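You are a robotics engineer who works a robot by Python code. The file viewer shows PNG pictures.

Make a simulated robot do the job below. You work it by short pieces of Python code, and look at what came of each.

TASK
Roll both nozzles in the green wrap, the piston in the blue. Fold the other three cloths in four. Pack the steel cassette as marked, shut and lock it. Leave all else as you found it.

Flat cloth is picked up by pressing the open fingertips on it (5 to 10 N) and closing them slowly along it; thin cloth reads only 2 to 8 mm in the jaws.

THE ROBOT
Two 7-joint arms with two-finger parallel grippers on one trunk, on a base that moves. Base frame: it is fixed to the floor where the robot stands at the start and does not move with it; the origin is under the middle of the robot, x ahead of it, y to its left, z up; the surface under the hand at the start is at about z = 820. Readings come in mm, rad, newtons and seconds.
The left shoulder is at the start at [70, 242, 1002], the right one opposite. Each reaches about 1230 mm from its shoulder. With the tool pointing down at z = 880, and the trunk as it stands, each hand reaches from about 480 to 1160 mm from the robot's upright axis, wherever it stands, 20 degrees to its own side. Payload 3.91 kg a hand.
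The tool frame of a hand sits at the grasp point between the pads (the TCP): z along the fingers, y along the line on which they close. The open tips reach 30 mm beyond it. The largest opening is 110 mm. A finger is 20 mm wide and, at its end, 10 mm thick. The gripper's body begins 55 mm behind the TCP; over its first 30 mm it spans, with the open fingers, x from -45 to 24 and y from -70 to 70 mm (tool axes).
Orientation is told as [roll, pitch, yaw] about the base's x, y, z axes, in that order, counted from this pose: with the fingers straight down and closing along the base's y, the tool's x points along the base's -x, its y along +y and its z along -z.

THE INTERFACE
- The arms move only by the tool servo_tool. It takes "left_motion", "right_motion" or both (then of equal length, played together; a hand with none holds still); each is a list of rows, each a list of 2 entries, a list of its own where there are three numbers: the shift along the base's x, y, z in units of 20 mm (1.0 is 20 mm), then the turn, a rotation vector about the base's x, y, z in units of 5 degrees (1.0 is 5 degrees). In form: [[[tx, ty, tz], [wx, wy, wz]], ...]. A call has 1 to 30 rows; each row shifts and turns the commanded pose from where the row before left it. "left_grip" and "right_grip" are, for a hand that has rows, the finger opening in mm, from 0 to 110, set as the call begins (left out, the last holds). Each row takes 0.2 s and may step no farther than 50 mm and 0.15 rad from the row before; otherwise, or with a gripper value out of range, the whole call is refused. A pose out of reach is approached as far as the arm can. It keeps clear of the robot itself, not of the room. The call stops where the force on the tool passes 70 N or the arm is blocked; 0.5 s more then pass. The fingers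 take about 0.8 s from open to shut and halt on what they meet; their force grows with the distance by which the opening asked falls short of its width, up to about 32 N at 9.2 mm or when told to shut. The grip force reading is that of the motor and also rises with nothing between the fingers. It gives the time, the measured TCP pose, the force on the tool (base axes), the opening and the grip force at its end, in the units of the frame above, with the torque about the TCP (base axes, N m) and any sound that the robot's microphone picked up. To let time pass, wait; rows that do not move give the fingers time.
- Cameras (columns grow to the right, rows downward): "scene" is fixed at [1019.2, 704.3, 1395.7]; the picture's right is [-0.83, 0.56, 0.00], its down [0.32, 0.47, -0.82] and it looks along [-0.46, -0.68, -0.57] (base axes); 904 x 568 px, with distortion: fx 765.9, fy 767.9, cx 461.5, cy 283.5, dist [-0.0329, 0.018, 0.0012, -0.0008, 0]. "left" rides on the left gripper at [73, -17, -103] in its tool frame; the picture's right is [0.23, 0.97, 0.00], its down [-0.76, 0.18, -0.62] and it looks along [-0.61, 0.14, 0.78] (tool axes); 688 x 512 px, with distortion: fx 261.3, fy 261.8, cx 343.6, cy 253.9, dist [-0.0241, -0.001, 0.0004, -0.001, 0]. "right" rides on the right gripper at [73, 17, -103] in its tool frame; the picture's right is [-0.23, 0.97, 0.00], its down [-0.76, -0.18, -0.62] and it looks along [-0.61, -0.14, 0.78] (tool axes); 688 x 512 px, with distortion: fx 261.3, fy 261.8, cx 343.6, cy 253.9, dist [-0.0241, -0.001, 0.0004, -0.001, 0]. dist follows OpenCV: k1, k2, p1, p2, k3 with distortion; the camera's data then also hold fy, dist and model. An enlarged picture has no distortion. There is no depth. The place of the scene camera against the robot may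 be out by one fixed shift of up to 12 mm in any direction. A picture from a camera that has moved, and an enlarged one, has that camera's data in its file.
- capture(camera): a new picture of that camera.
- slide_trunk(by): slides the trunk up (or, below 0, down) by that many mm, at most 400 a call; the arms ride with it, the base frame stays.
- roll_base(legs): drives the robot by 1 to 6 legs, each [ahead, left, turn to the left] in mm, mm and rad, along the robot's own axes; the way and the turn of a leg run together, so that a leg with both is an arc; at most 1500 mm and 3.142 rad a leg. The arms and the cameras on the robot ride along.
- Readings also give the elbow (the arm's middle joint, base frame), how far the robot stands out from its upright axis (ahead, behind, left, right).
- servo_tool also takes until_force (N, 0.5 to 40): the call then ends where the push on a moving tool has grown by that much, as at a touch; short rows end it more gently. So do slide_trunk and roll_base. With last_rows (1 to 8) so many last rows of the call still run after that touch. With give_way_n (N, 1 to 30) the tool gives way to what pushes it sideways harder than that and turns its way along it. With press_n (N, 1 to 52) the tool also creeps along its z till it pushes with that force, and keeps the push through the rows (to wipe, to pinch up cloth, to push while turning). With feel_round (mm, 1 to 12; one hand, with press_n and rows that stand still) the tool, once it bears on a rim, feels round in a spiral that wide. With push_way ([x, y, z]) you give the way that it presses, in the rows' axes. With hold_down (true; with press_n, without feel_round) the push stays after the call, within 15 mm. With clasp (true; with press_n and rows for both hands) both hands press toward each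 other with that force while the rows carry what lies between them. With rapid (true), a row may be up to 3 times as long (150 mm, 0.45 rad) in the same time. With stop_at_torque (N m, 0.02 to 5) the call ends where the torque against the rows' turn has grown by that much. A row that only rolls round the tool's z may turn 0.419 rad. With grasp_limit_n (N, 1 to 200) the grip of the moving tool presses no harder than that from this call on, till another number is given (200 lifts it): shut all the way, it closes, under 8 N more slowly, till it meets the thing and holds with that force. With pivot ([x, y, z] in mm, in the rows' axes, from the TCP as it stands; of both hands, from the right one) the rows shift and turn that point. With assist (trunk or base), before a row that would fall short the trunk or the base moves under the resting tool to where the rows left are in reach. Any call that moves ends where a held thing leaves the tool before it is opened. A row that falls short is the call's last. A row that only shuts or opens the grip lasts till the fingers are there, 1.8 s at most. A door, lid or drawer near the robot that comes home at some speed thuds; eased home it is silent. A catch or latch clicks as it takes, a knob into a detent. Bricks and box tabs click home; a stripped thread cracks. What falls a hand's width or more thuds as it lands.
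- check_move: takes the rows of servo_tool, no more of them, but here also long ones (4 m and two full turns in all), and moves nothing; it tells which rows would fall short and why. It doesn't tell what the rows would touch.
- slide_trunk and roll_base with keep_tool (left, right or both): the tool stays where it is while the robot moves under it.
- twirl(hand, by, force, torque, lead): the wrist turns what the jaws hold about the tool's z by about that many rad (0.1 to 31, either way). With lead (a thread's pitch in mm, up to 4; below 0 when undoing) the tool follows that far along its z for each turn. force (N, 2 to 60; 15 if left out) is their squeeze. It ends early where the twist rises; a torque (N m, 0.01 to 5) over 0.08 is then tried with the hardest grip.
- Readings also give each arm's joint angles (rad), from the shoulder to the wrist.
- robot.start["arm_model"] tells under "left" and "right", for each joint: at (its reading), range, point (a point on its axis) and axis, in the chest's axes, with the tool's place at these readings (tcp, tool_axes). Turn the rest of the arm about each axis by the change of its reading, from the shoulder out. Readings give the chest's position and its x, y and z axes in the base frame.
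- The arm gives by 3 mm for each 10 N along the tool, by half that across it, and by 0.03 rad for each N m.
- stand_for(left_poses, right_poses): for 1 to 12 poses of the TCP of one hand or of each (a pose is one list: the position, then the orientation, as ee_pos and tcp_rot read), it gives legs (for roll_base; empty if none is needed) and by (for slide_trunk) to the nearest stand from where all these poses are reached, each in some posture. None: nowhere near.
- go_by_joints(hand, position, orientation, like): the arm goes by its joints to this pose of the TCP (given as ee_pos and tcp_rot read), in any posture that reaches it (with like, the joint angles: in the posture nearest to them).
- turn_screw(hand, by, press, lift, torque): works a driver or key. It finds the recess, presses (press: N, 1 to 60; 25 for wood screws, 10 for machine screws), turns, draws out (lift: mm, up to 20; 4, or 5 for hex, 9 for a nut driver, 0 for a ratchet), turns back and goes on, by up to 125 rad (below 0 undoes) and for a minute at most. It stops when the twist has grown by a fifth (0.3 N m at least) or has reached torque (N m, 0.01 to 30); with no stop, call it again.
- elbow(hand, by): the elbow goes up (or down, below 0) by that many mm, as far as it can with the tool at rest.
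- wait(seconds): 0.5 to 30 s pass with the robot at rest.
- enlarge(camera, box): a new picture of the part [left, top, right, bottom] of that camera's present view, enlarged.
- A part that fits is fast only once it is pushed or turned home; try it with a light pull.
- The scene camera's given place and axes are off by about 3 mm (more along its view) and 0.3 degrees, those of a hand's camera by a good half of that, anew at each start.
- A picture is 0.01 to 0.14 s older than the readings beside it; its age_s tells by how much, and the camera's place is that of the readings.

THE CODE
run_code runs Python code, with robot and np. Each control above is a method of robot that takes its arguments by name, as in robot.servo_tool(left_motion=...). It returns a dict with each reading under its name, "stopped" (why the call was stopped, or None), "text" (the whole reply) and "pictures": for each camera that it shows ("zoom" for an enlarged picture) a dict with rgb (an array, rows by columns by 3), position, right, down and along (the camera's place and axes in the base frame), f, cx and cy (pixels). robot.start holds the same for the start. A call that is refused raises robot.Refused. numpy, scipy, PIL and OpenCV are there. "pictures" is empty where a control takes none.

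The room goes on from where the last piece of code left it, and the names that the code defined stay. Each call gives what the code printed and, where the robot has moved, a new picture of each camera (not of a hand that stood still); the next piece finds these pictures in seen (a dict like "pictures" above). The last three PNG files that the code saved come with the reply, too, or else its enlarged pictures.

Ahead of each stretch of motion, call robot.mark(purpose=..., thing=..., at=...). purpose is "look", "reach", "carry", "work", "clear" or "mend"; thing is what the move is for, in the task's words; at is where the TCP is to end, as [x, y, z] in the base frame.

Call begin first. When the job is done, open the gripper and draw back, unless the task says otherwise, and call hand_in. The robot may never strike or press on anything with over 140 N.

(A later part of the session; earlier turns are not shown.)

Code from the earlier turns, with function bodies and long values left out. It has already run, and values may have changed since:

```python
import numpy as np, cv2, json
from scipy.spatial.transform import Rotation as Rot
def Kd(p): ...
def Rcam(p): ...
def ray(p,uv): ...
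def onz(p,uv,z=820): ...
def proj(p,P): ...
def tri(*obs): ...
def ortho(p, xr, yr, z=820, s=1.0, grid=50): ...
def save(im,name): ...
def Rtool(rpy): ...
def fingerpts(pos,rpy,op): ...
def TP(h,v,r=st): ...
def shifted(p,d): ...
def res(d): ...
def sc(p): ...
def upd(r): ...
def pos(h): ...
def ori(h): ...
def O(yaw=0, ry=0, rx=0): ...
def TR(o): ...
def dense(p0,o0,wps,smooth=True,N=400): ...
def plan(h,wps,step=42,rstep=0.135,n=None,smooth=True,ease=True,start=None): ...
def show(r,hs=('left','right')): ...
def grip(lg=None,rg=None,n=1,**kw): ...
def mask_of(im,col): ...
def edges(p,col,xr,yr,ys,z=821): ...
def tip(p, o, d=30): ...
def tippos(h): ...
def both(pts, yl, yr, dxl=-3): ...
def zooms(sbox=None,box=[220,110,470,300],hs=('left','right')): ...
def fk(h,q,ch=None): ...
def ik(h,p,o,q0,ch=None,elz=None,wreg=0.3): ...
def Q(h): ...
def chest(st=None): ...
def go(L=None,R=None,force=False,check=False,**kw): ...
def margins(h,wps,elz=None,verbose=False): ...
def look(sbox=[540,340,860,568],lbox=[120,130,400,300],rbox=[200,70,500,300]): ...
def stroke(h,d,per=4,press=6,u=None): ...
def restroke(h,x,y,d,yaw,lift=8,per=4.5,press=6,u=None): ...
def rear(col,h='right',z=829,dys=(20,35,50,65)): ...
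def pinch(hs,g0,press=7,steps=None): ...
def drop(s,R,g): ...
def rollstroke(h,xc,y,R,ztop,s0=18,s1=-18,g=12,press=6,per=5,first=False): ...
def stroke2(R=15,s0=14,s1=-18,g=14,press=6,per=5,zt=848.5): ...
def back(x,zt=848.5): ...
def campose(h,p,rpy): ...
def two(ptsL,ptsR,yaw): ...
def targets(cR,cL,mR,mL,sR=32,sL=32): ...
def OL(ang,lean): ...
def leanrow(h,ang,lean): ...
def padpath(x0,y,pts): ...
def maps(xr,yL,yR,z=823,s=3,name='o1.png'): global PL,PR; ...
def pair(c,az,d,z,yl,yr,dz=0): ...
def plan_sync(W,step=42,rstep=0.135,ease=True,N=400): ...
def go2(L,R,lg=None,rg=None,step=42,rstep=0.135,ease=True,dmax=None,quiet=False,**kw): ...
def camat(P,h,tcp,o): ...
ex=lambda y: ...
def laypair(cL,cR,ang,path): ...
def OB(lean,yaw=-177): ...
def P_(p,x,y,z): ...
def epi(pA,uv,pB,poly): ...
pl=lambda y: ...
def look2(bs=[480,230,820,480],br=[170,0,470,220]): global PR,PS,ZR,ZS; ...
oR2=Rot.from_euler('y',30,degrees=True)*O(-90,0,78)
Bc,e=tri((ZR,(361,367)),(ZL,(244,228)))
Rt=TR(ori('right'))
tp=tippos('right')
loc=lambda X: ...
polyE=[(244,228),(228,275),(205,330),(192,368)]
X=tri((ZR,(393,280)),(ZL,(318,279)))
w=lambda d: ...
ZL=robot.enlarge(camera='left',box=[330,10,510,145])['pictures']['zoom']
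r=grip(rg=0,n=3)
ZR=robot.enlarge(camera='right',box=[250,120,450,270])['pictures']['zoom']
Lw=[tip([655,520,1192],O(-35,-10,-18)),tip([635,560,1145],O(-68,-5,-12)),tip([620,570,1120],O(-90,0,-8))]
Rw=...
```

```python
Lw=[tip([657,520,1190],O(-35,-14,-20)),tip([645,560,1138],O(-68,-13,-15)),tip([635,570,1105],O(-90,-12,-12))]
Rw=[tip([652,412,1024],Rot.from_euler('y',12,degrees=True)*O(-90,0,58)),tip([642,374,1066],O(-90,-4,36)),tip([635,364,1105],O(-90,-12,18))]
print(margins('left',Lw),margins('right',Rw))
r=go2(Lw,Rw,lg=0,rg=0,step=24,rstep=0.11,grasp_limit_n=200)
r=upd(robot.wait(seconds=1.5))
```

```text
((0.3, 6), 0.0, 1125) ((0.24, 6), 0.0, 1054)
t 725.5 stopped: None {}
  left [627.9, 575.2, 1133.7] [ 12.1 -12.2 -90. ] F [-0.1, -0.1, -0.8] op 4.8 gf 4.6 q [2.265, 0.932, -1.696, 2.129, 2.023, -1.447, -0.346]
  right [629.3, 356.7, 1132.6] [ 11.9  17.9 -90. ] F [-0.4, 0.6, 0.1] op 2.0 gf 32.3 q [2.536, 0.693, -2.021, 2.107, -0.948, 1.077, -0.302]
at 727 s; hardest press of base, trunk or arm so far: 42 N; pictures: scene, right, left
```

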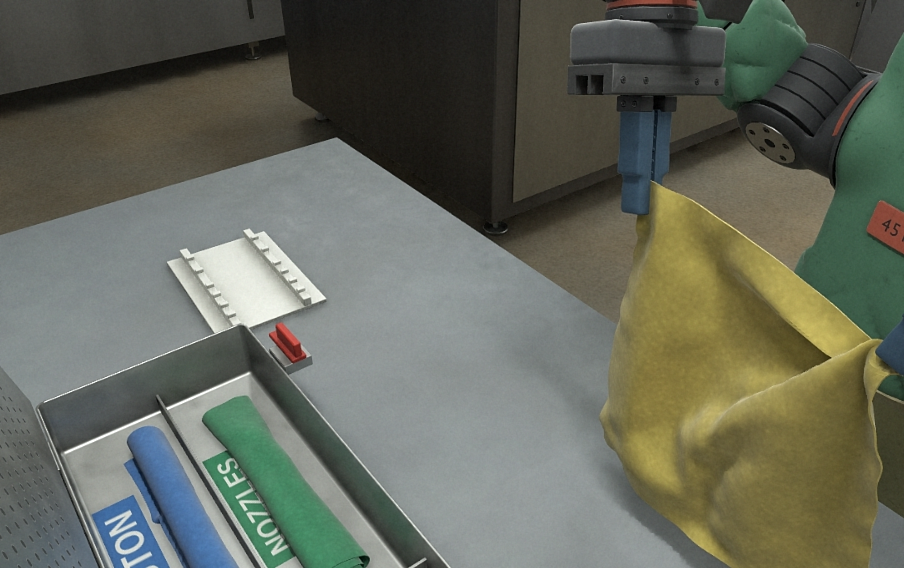

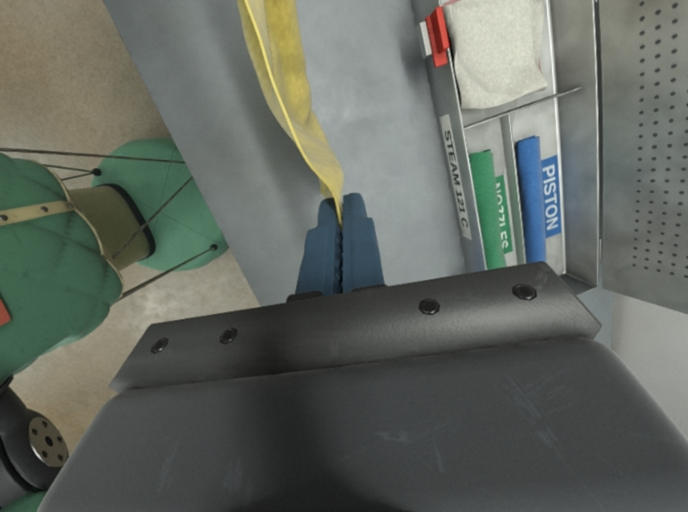

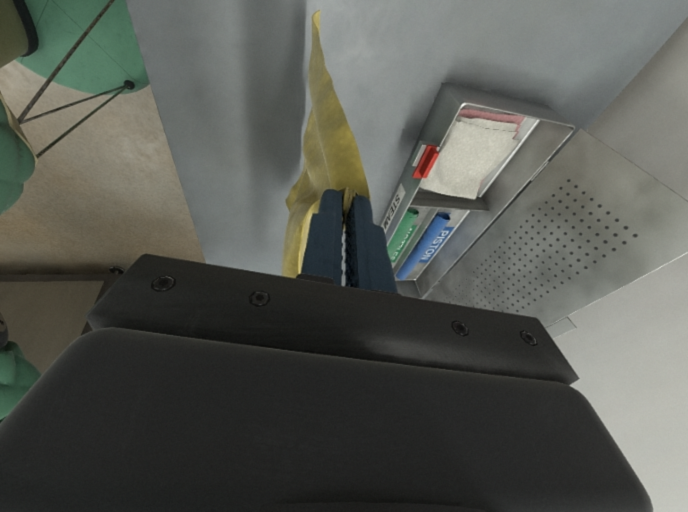

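```python
PS=robot.capture(camera='scene')['pictures']['scene']
ZS=robot.enlarge(camera='scene',box=[560,160,904,568])['pictures']['zoom']
PL=robot.capture(camera='left')['pictures']['left'];PR=robot.capture(camera='right')['pictures']['right']
ZL=robot.enlarge(camera='left',box=[180,0,480,290])['pictures']['zoom']
ZR=robot.enlarge(camera='right',box=[150,0,450,240])['pictures']['zoom']
save(cv2.resize(ZS['rgb'],None,fx=1.5,fy=1.5,interpolation=cv2.INTER_CUBIC),'zs.png');save(np.hstack([ZL['rgb'],ZR['rgb']]),'zl.png')
print(tippos('left'),tippos('right'))
# scene view rectified on the plane x=635
def vert(p,x,yr,zr,s=2.5):
    ys=np.arange(yr[0],yr[1],1/s);zs=np.arange(zr[1],zr[0],-1/s);Zz,Y=np.meshgrid(zs,ys,indexing='ij')
    uv=proj(p,np.stack([np.full(Y.size,x),Y.ravel(),Zz.ravel()],1)).reshape(Y.shape+(2,)).astype(np.float32)
    im=cv2.remap(np.ascontiguousarray(p['rgb']),uv[...,0],uv[...,1],cv2.INTER_CUBIC)
    for z in range(int(zr[0]//20+1)*20,zr[1],20): cv2.line(im,(0,int((zr[1]-z)*s)),(12,int((zr[1]-z)*s)),(255,255,0));cv2.putText(im,str(z),(14,int((zr[1]-z)*s)+4),0,.38,(255,255,0))
    for y in range(int(yr[0]//20+1)*20,yr[1],20): cv2.putText(im,str(y),(int((y-yr[0])*s)-10,12),0,.38,(255,255,0));cv2.line(im,(int((y-yr[0])*s),14),(int((y-yr[0])*s),24),(255,255,0))
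    return im
save(vert(sc(PS),635,(300,640),(820,1160)),'v.png')
```

```text
[ 634.31076672  569.18251136 1105.21604609] [ 635.39693772  365.80912946 1104.76375922]
at 727 s; hardest press of base, trunk or arm so far: 42 N; pictures: zs.png, zl.png, v.png
```

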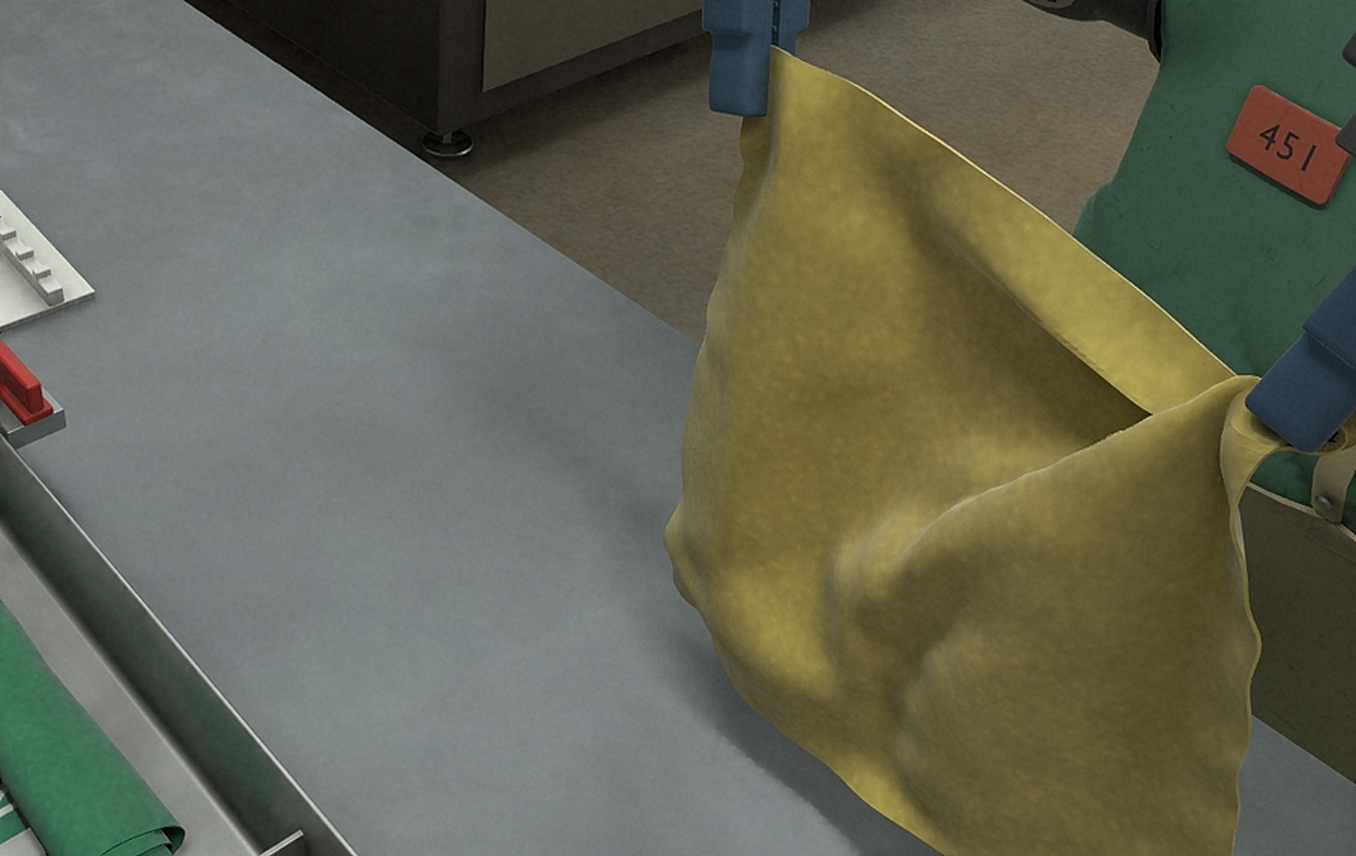

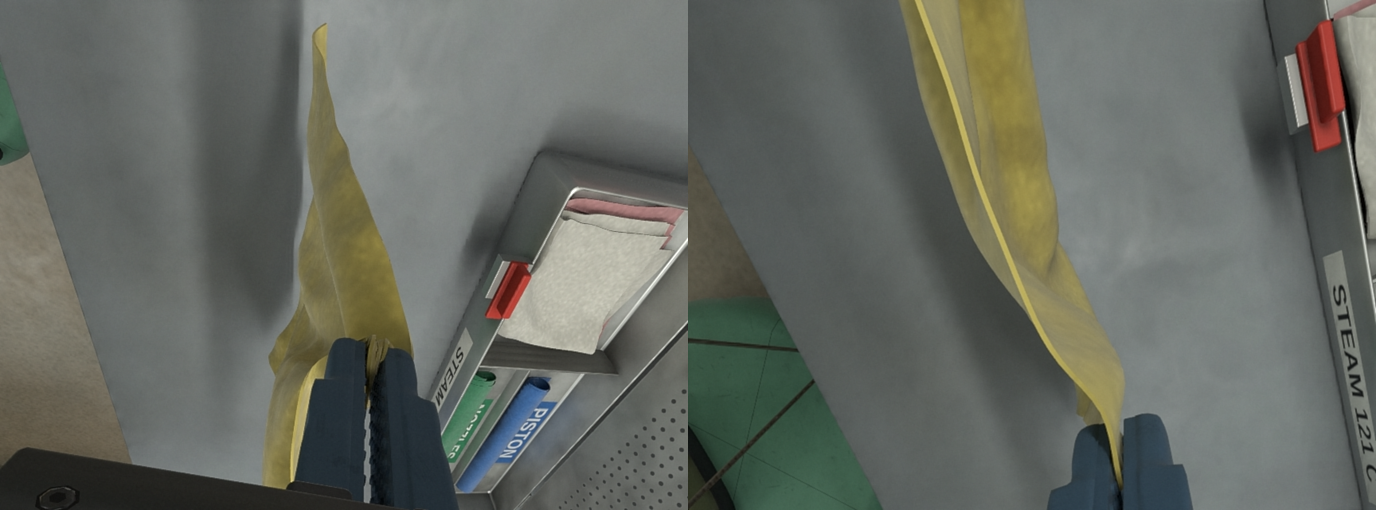

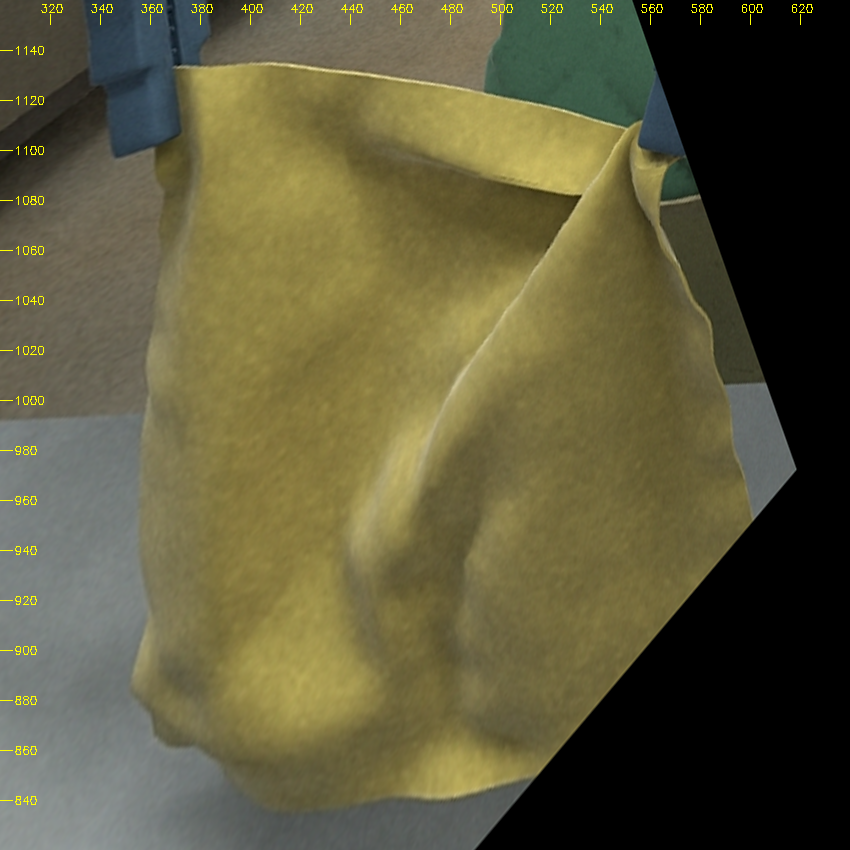

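```python
robot.mark(purpose='work',thing='yellow cloth',at=[700,467,980])
r=upd(robot.roll_base(legs=[[-195,0,0]]));show(r)
print(r['text'][-600:])
print(tippos('left'),tippos('right'))
def two_(x,z,ry,rxl=-8,rxr=10,yl=570,yr=365,dzl=0,dxl=0):
    return tip([x+dxl,yl,z+dzl],O(-90,ry,rxl)),tip([x,yr,z],O(-90,ry,rxr))
W=[two_(436,1060,-6,-10,14),two_(470,1035,0),two_(560,1012,6),two_(640,985,10),two_(700,952,6)]
Lw=[w_[0] for w_ in W];Rw=[w_[1] for w_ in W]
print(margins('left',Lw),margins('right',Rw))
```

```text
t 729.4 stopped: None {}
  left [429.8, 573.2, 1133.2] [ 12.  -12.2 -90.1] F [0.1, 0.4, -0.5] op 4.8 gf 4.2 q [2.264, 0.932, -1.695, 2.128, 2.023, -1.447, -0.349]
  right [430.9, 354.6, 1132.1] [ 11.8  17.9 -90. ] F [-0.2, 0.2, -0.2] op 2.0 gf 31.9 q [2.534, 0.693, -2.021, 2.107, -0.949, 1.077, -0.302]
 1132.1]
right_tcp_rot: [0.206, 0.312, -1.571]
right_wrist_force: [-0.2, 0.2, -0.2]
right_wrist_torque: [-0.03, 0.02, 0.0]
right_opening: 2.0
right_finger_force: 31.9
right_joint angles: [2.534, 0.693, -2.021, 2.107, -0.949, 1.077, -0.302]
right_elbow: [178.0, -159.0, 1354.0]
trunk travel left (down, up): [-449.0, 491.0]
robot x, y, heading: [-161.4, 398.1, 0.01]
stands out: [640.0, 270.0, 740.0, 650.0]
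chest position: [-153.9, 400.7, 1003.5]
chest axes: [[0.9999, 0.011, -0.0077], [-0.011, 0.9999, -0.0008], [0.0077, 0.0009, 1.0]]
hardest press of base, trunk or arm so far: 42 N
stops so far: 1
[ 436.01076672  566.98251136 1104.51604609] [ 437.03821939  363.61292673 1104.15202307]
((0.3, 6), 0.0, 1123) ((0.36, 6), 0.0, 1123)
at 729 s; hardest press of base, trunk or arm so far: 42 N; pictures: scene, right, left
```

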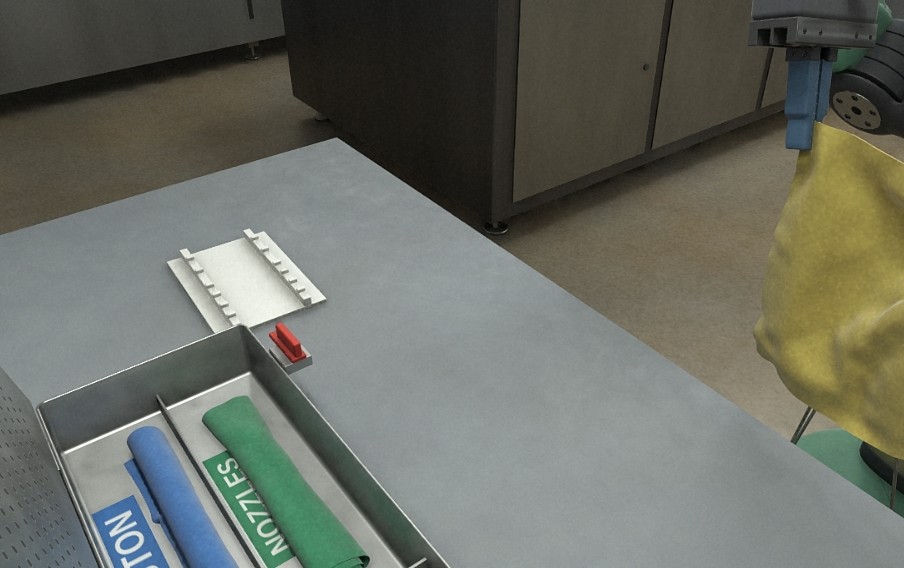

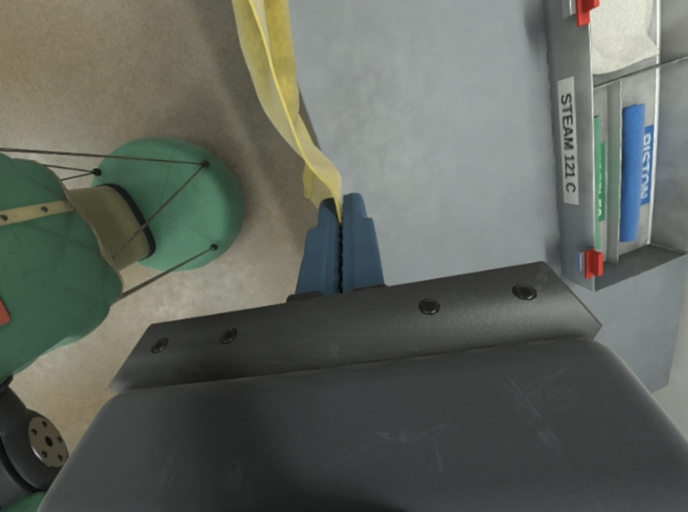

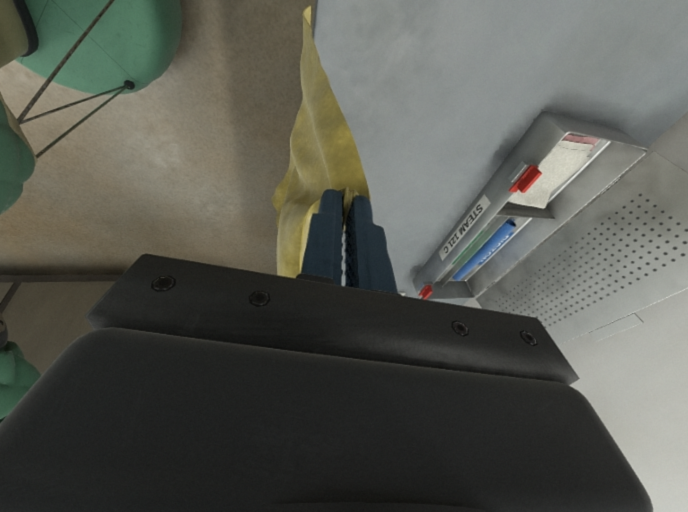

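```python
k=dict(yl=470,yr=262)
W=[two_(420,1085,-10,-10,14,yl=515,yr=309),two_(418,1045,-6,-8,10,**k),two_(470,1030,0,-6,6,**k),two_(560,1012,6,-6,4,**k),two_(640,985,10,-6,2,**k),two_(700,955,6,-6,0,**k)]
Lw=[w_[0] for w_ in W];Rw=[w_[1] for w_ in W]
robot.mark(purpose='work',thing='yellow cloth',at=[703,366,985])
r=go2(Lw,Rw,step=20)
PS=robot.capture(camera='scene')['pictures']['scene']
PL=robot.capture(camera='left')['pictures']['left'];PR=robot.capture(camera='right')['pictures']['right']
def three(xr=(480,760),yr=(200,560),z=822,s=2.2,name='o1.png'):
    global PS,PL,PR
    PS=robot.capture(camera='scene')['pictures']['scene'];PL=robot.capture(camera='left')['pictures']['left'];PR=robot.capture(camera='right')['pictures']['right']
    a=[ortho(p,xr,yr,z=z,s=s,grid=20) for p in(PL,PR)]
    save(np.hstack(a),name);save(ortho(sc(PS),xr,yr,z=z,s=3,grid=20),'o2.png')
three()
```

```text
t 735.9 stopped: None {}
  left [703.1, 472.5, 984.6] [ -6.   -5.9 -90. ] F [0.2, 0.1, -0.3] op 4.8 gf 4.5 q [1.941, 0.471, -1.808, 1.422, 2.042, -1.536, -0.681]
  right [702.3, 260.7, 984.9] [ -6.    0.2 -89.9] F [-0.4, 0.0, 0.0] op 2.0 gf 32.2 q [2.171, 0.482, -2.178, 1.464, -0.937, 1.433, -0.813]
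at 736 s; hardest press of base, trunk or arm so far: 42 N; pictures: scene, right, left, o1.png, o2.png
```

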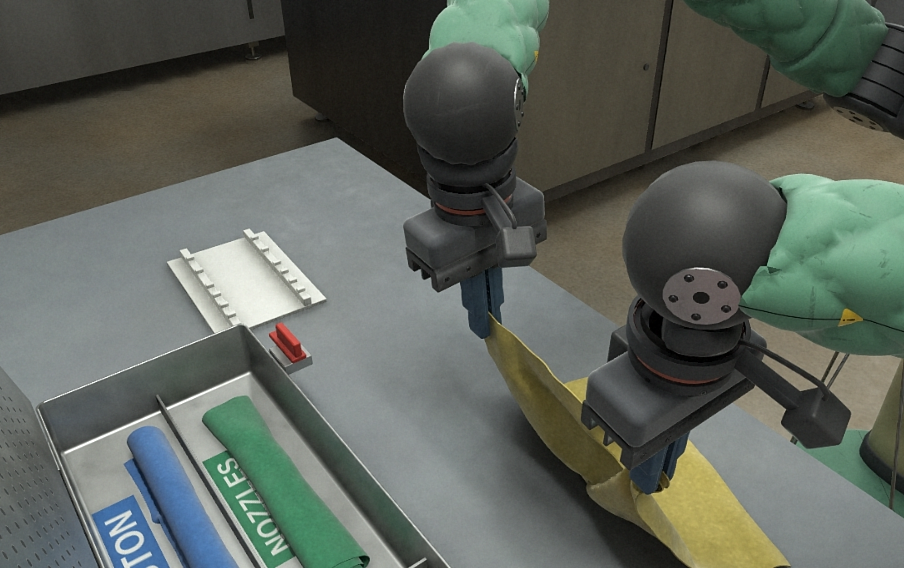

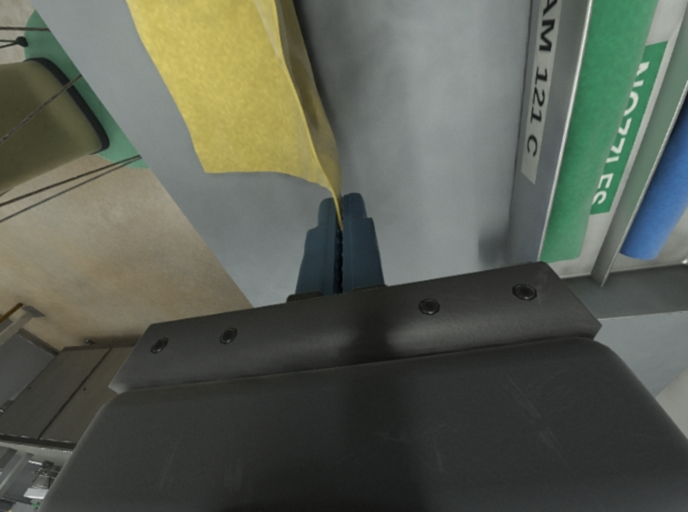

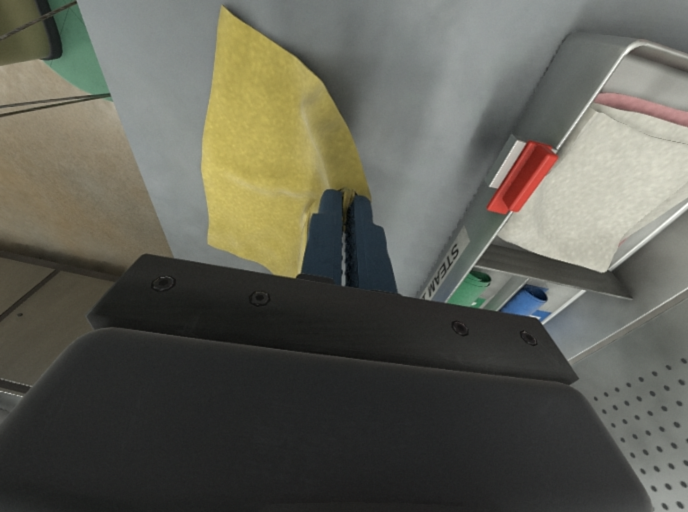

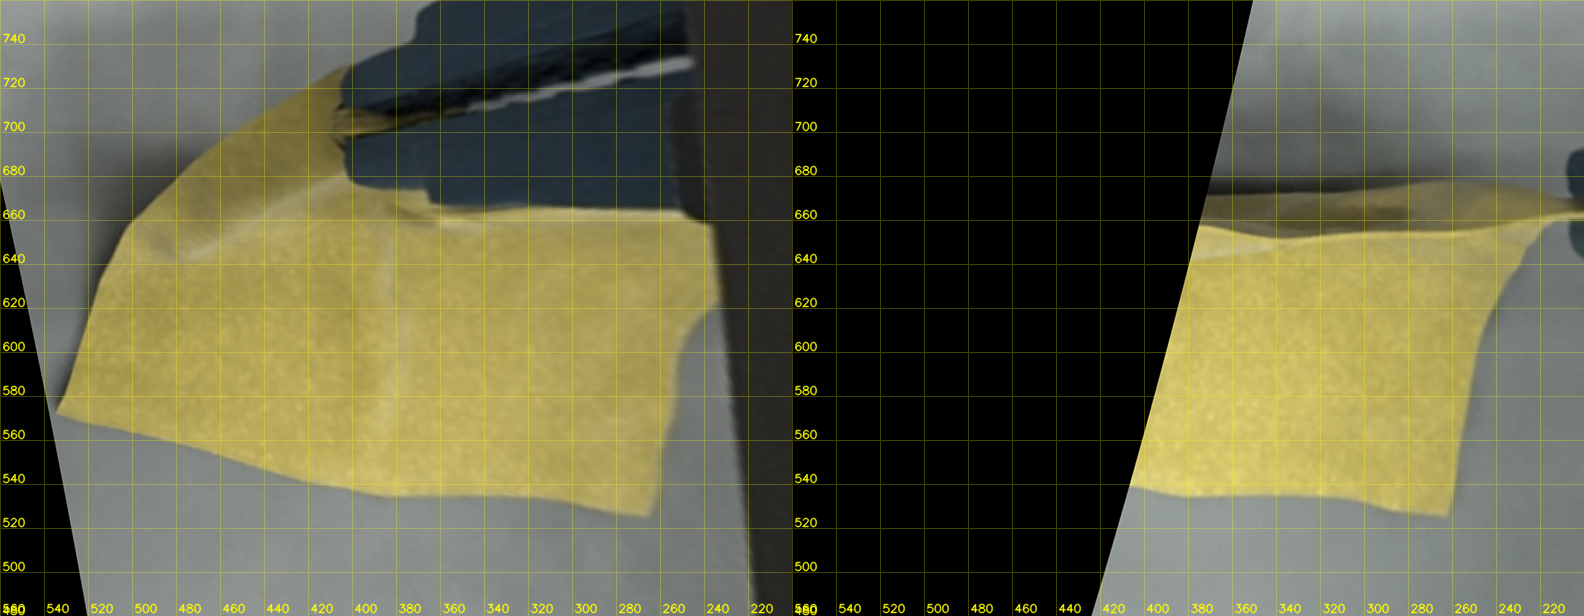

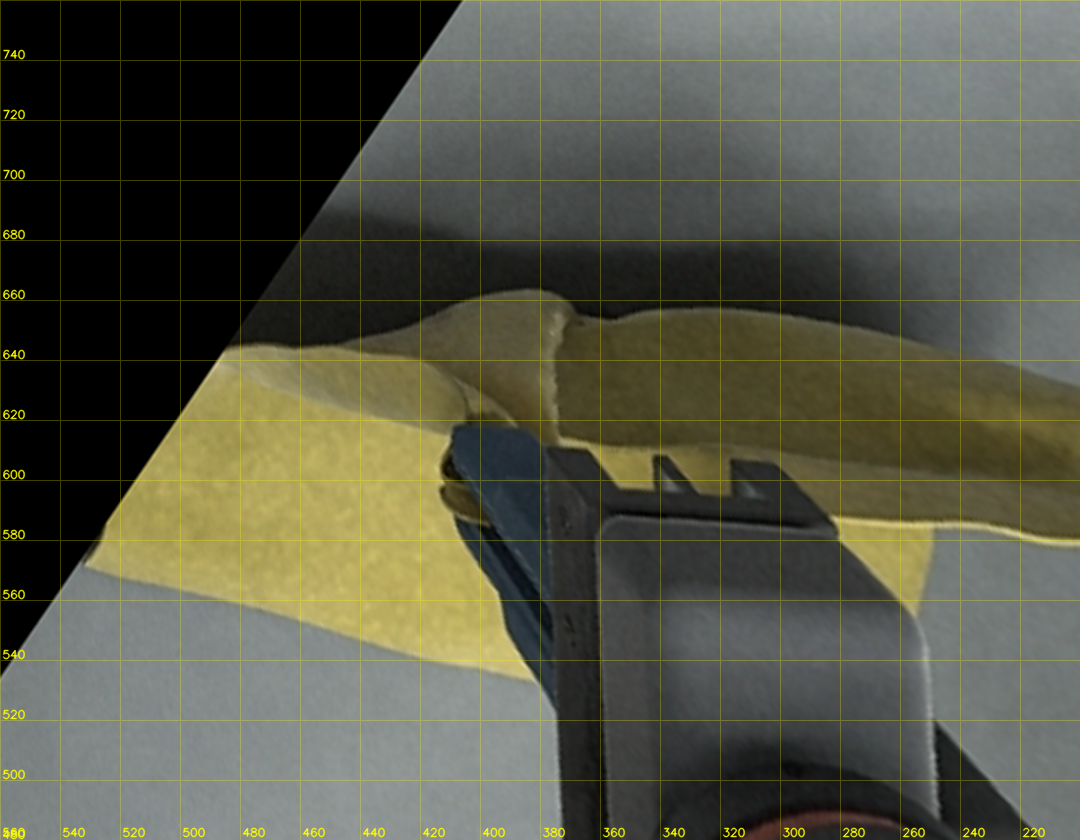

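```python
robot.mark(purpose='mend',thing='yellow cloth',at=[620,370,1270])
Lw=[tip([695,490,985],O(-90,4,-12)),tip([670,545,1005],O(-90,0,-35)),tip([635,570,1005],O(-90,0,-60)),tip([620,560,1000],O(-90,0,-74))]
Rw=[tip([695,272,975],O(-90,4,2)),tip([670,320,1070],O(-90,-6,10)),tip([640,365,1180],O(-90,-14,18)),tip([620,385,1240],O(-90,-18,22))]
print(margins('left',Lw),margins('right',Rw))
r=grip(lg=30,n=2)
r=go2(Lw,Rw,lg=30,step=28)
r=upd(robot.wait(seconds=2.5))
```

```text
((0.08, 5), 0.0, 1029) ((0.24, 6), 0.0, 1124)
t 736.7 stopped: None {}
  left [703.4, 472.8, 984.1] [ -6.   -5.9 -90. ] F [0.6, 0.2, 0.0] op 29.7 gf 0.1 q [1.941, 0.471, -1.81, 1.421, 2.042, -1.536, -0.682]
t 741.3 stopped: None {}
  left [619.2, 589.1, 1008.2] [  0.2 -73.9 -90.1] F [-0.3, -0.3, -0.3] op 29.7 gf 0.1 q [1.461, 0.993, -1.307, 1.77, 2.601, -0.925, -1.112]
  right [610.7, 374.4, 1266.2] [ 18.2  21.8 -90. ] F [-0.7, 0.7, 0.3] op 2.0 gf 32.4 q [2.452, 0.536, -1.97, 1.607, -0.901, 1.169, -0.539]
NOTE {'left': 981.0, 'right': 1371.0} time_s: 741.3
left_ee_pos: [619.2, 589.1, 1008.2]
left_tcp_rot: [0.004, -1.29, -1.573]
left_wrist_force: [-0.3, -0.3, -0.3]
left_wrist_torque: [-0.02, -0.04, -0.02]
left_opening: 29.7
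left_finger_force: 0.1
left_joint angles: [1.461, 0.993, -1.307, 1.77, 2.601, -0.925, -1.112]
left_elbow: [226.0, 1080.0, 981.0]
right_ee_pos: [610.7, 374.4, 1266.2]
right_tcp_rot: [0.318, 0.38, -1.571]
right_wrist_force: [-0.7, 0.7, 0.3]
right_wrist_torque: [-0.12, -0.02, -0.05]
right_opening: 2.0
right_finger_force: 32.4
right_joint angles: [2.452, 0.536, -1.97, 1.607, -0.901, 1.169, -0.539]
right_elbow: [232.0, -85.0, 1371.0]
left joints allow a turn about the tool's z of: [2.094, -4.189]
right joints allow a turn about the tool's z of: [3.84, -2.618]
trunk travel left (down, up): [-449.0, 491.0]
robot x, y, heading: [-161.2, 398.1, 0.01]
stands out: [850.0, 270.0, 770.0, 580.0]
chest position: [-152.0, 401.6, 1007.0]
chest axes: [[0.9999, 0.011, -0.0093], [-0.011, 0.9999, -0.0017], [0.0093, 0.0018, 1.0]]
hardest press of base, trunk or arm so far: 42 N
stops so far: 1
at 744 s; hardest press of base, trunk or arm so far: 42 N; pictures: scene, right, left
```

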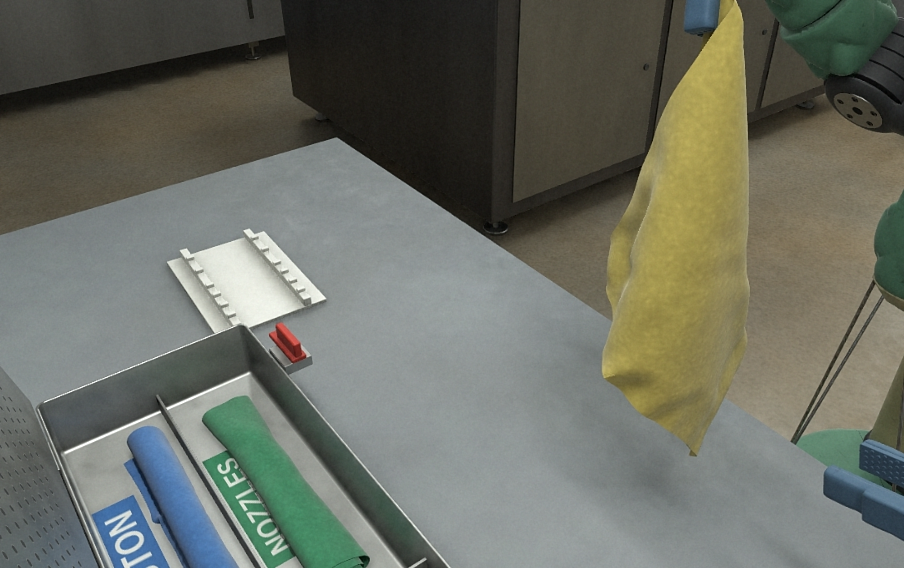

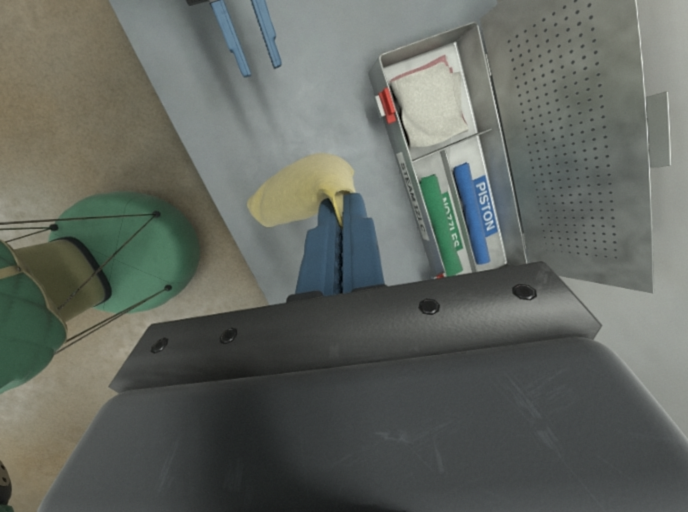

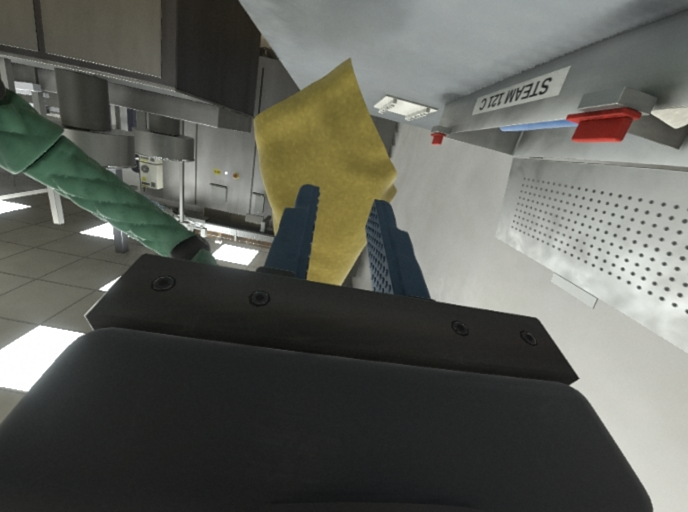

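```python
LID_R2=seen['right'];LIDZ_R2=robot.enlarge(camera='right',box=[560,60,688,200])['pictures']['zoom']
ZS=robot.enlarge(camera='scene',box=[500,200,860,470])['pictures']['zoom']
ZL=robot.enlarge(camera='left',box=[230,40,470,260])['pictures']['zoom']
ZR=robot.enlarge(camera='right',box=[230,120,400,250])['pictures']['zoom']
save(cv2.resize(ZS['rgb'],None,fx=1.5,fy=1.5,interpolation=cv2.INTER_CUBIC),'zs.png');save(cv2.resize(ZL['rgb'],None,fx=2,fy=2,interpolation=cv2.INTER_CUBIC),'zl.png');save(ZR['rgb'],'r.png')
```

```text
at 745 s; hardest press of base, trunk or arm so far: 42 N; pictures: zs.png, zl.png, r.png
```

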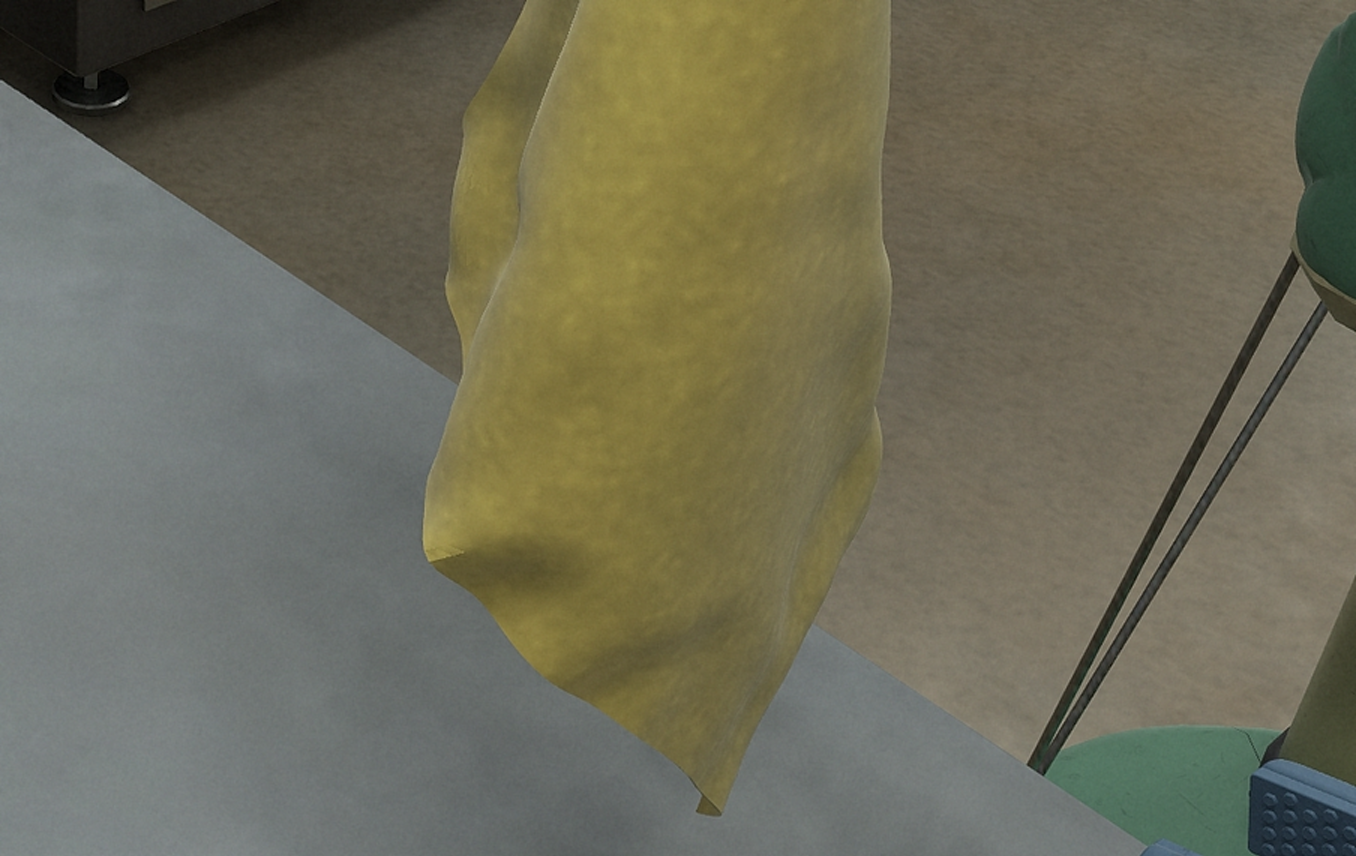

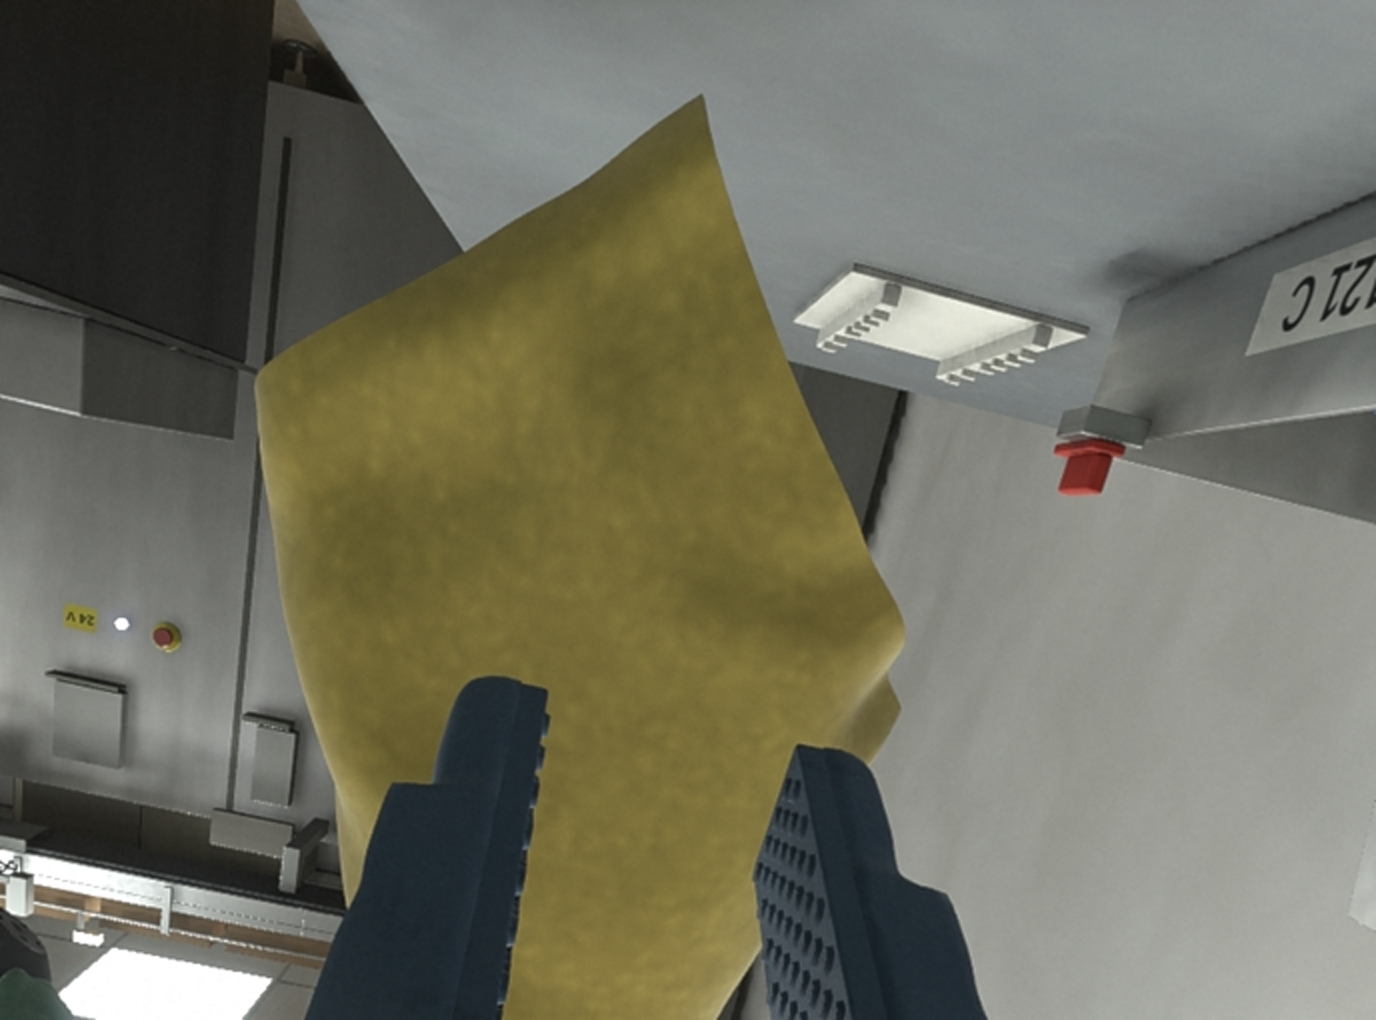

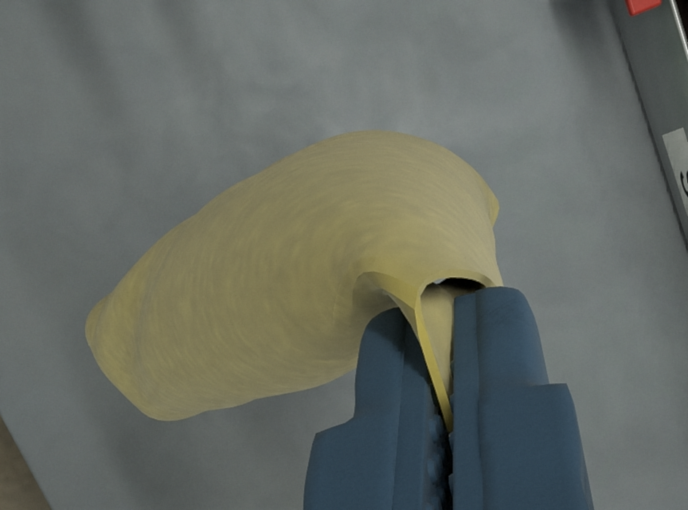

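```python
robot.mark(purpose='mend',thing='yellow cloth',at=[611,378,1266])
Rw=[tip([620,388,1240],O(-160,-18,20)),tip([620,390,1240],O(-230,-18,18))]
r=go(R=Rw,rstep=0.12)
r=upd(robot.wait(seconds=2.5))
ZS=robot.enlarge(camera='scene',box=[500,200,860,470])['pictures']['zoom']
ZL=robot.enlarge(camera='left',box=[230,40,470,260])['pictures']['zoom']
save(cv2.resize(ZS['rgb'],None,fx=1.5,fy=1.5,interpolation=cv2.INTER_CUBIC),'zs.png');save(cv2.resize(ZL['rgb'],None,fx=2,fy=2,interpolation=cv2.INTER_CUBIC),'zl.png')
```

```text
t 750.1 stopped: None {}
  right [611.0, 381.2, 1267.3] [-25.   -2.8 127.4] F [-0.1, 0.4, 0.0] op 2.0 gf 32.4 q [2.58, 0.443, -2.159, 1.581, -0.757, 1.126, 1.808]
at 753 s; hardest press of base, trunk or arm so far: 42 N; pictures: scene, right, zs.png, zl.png
```

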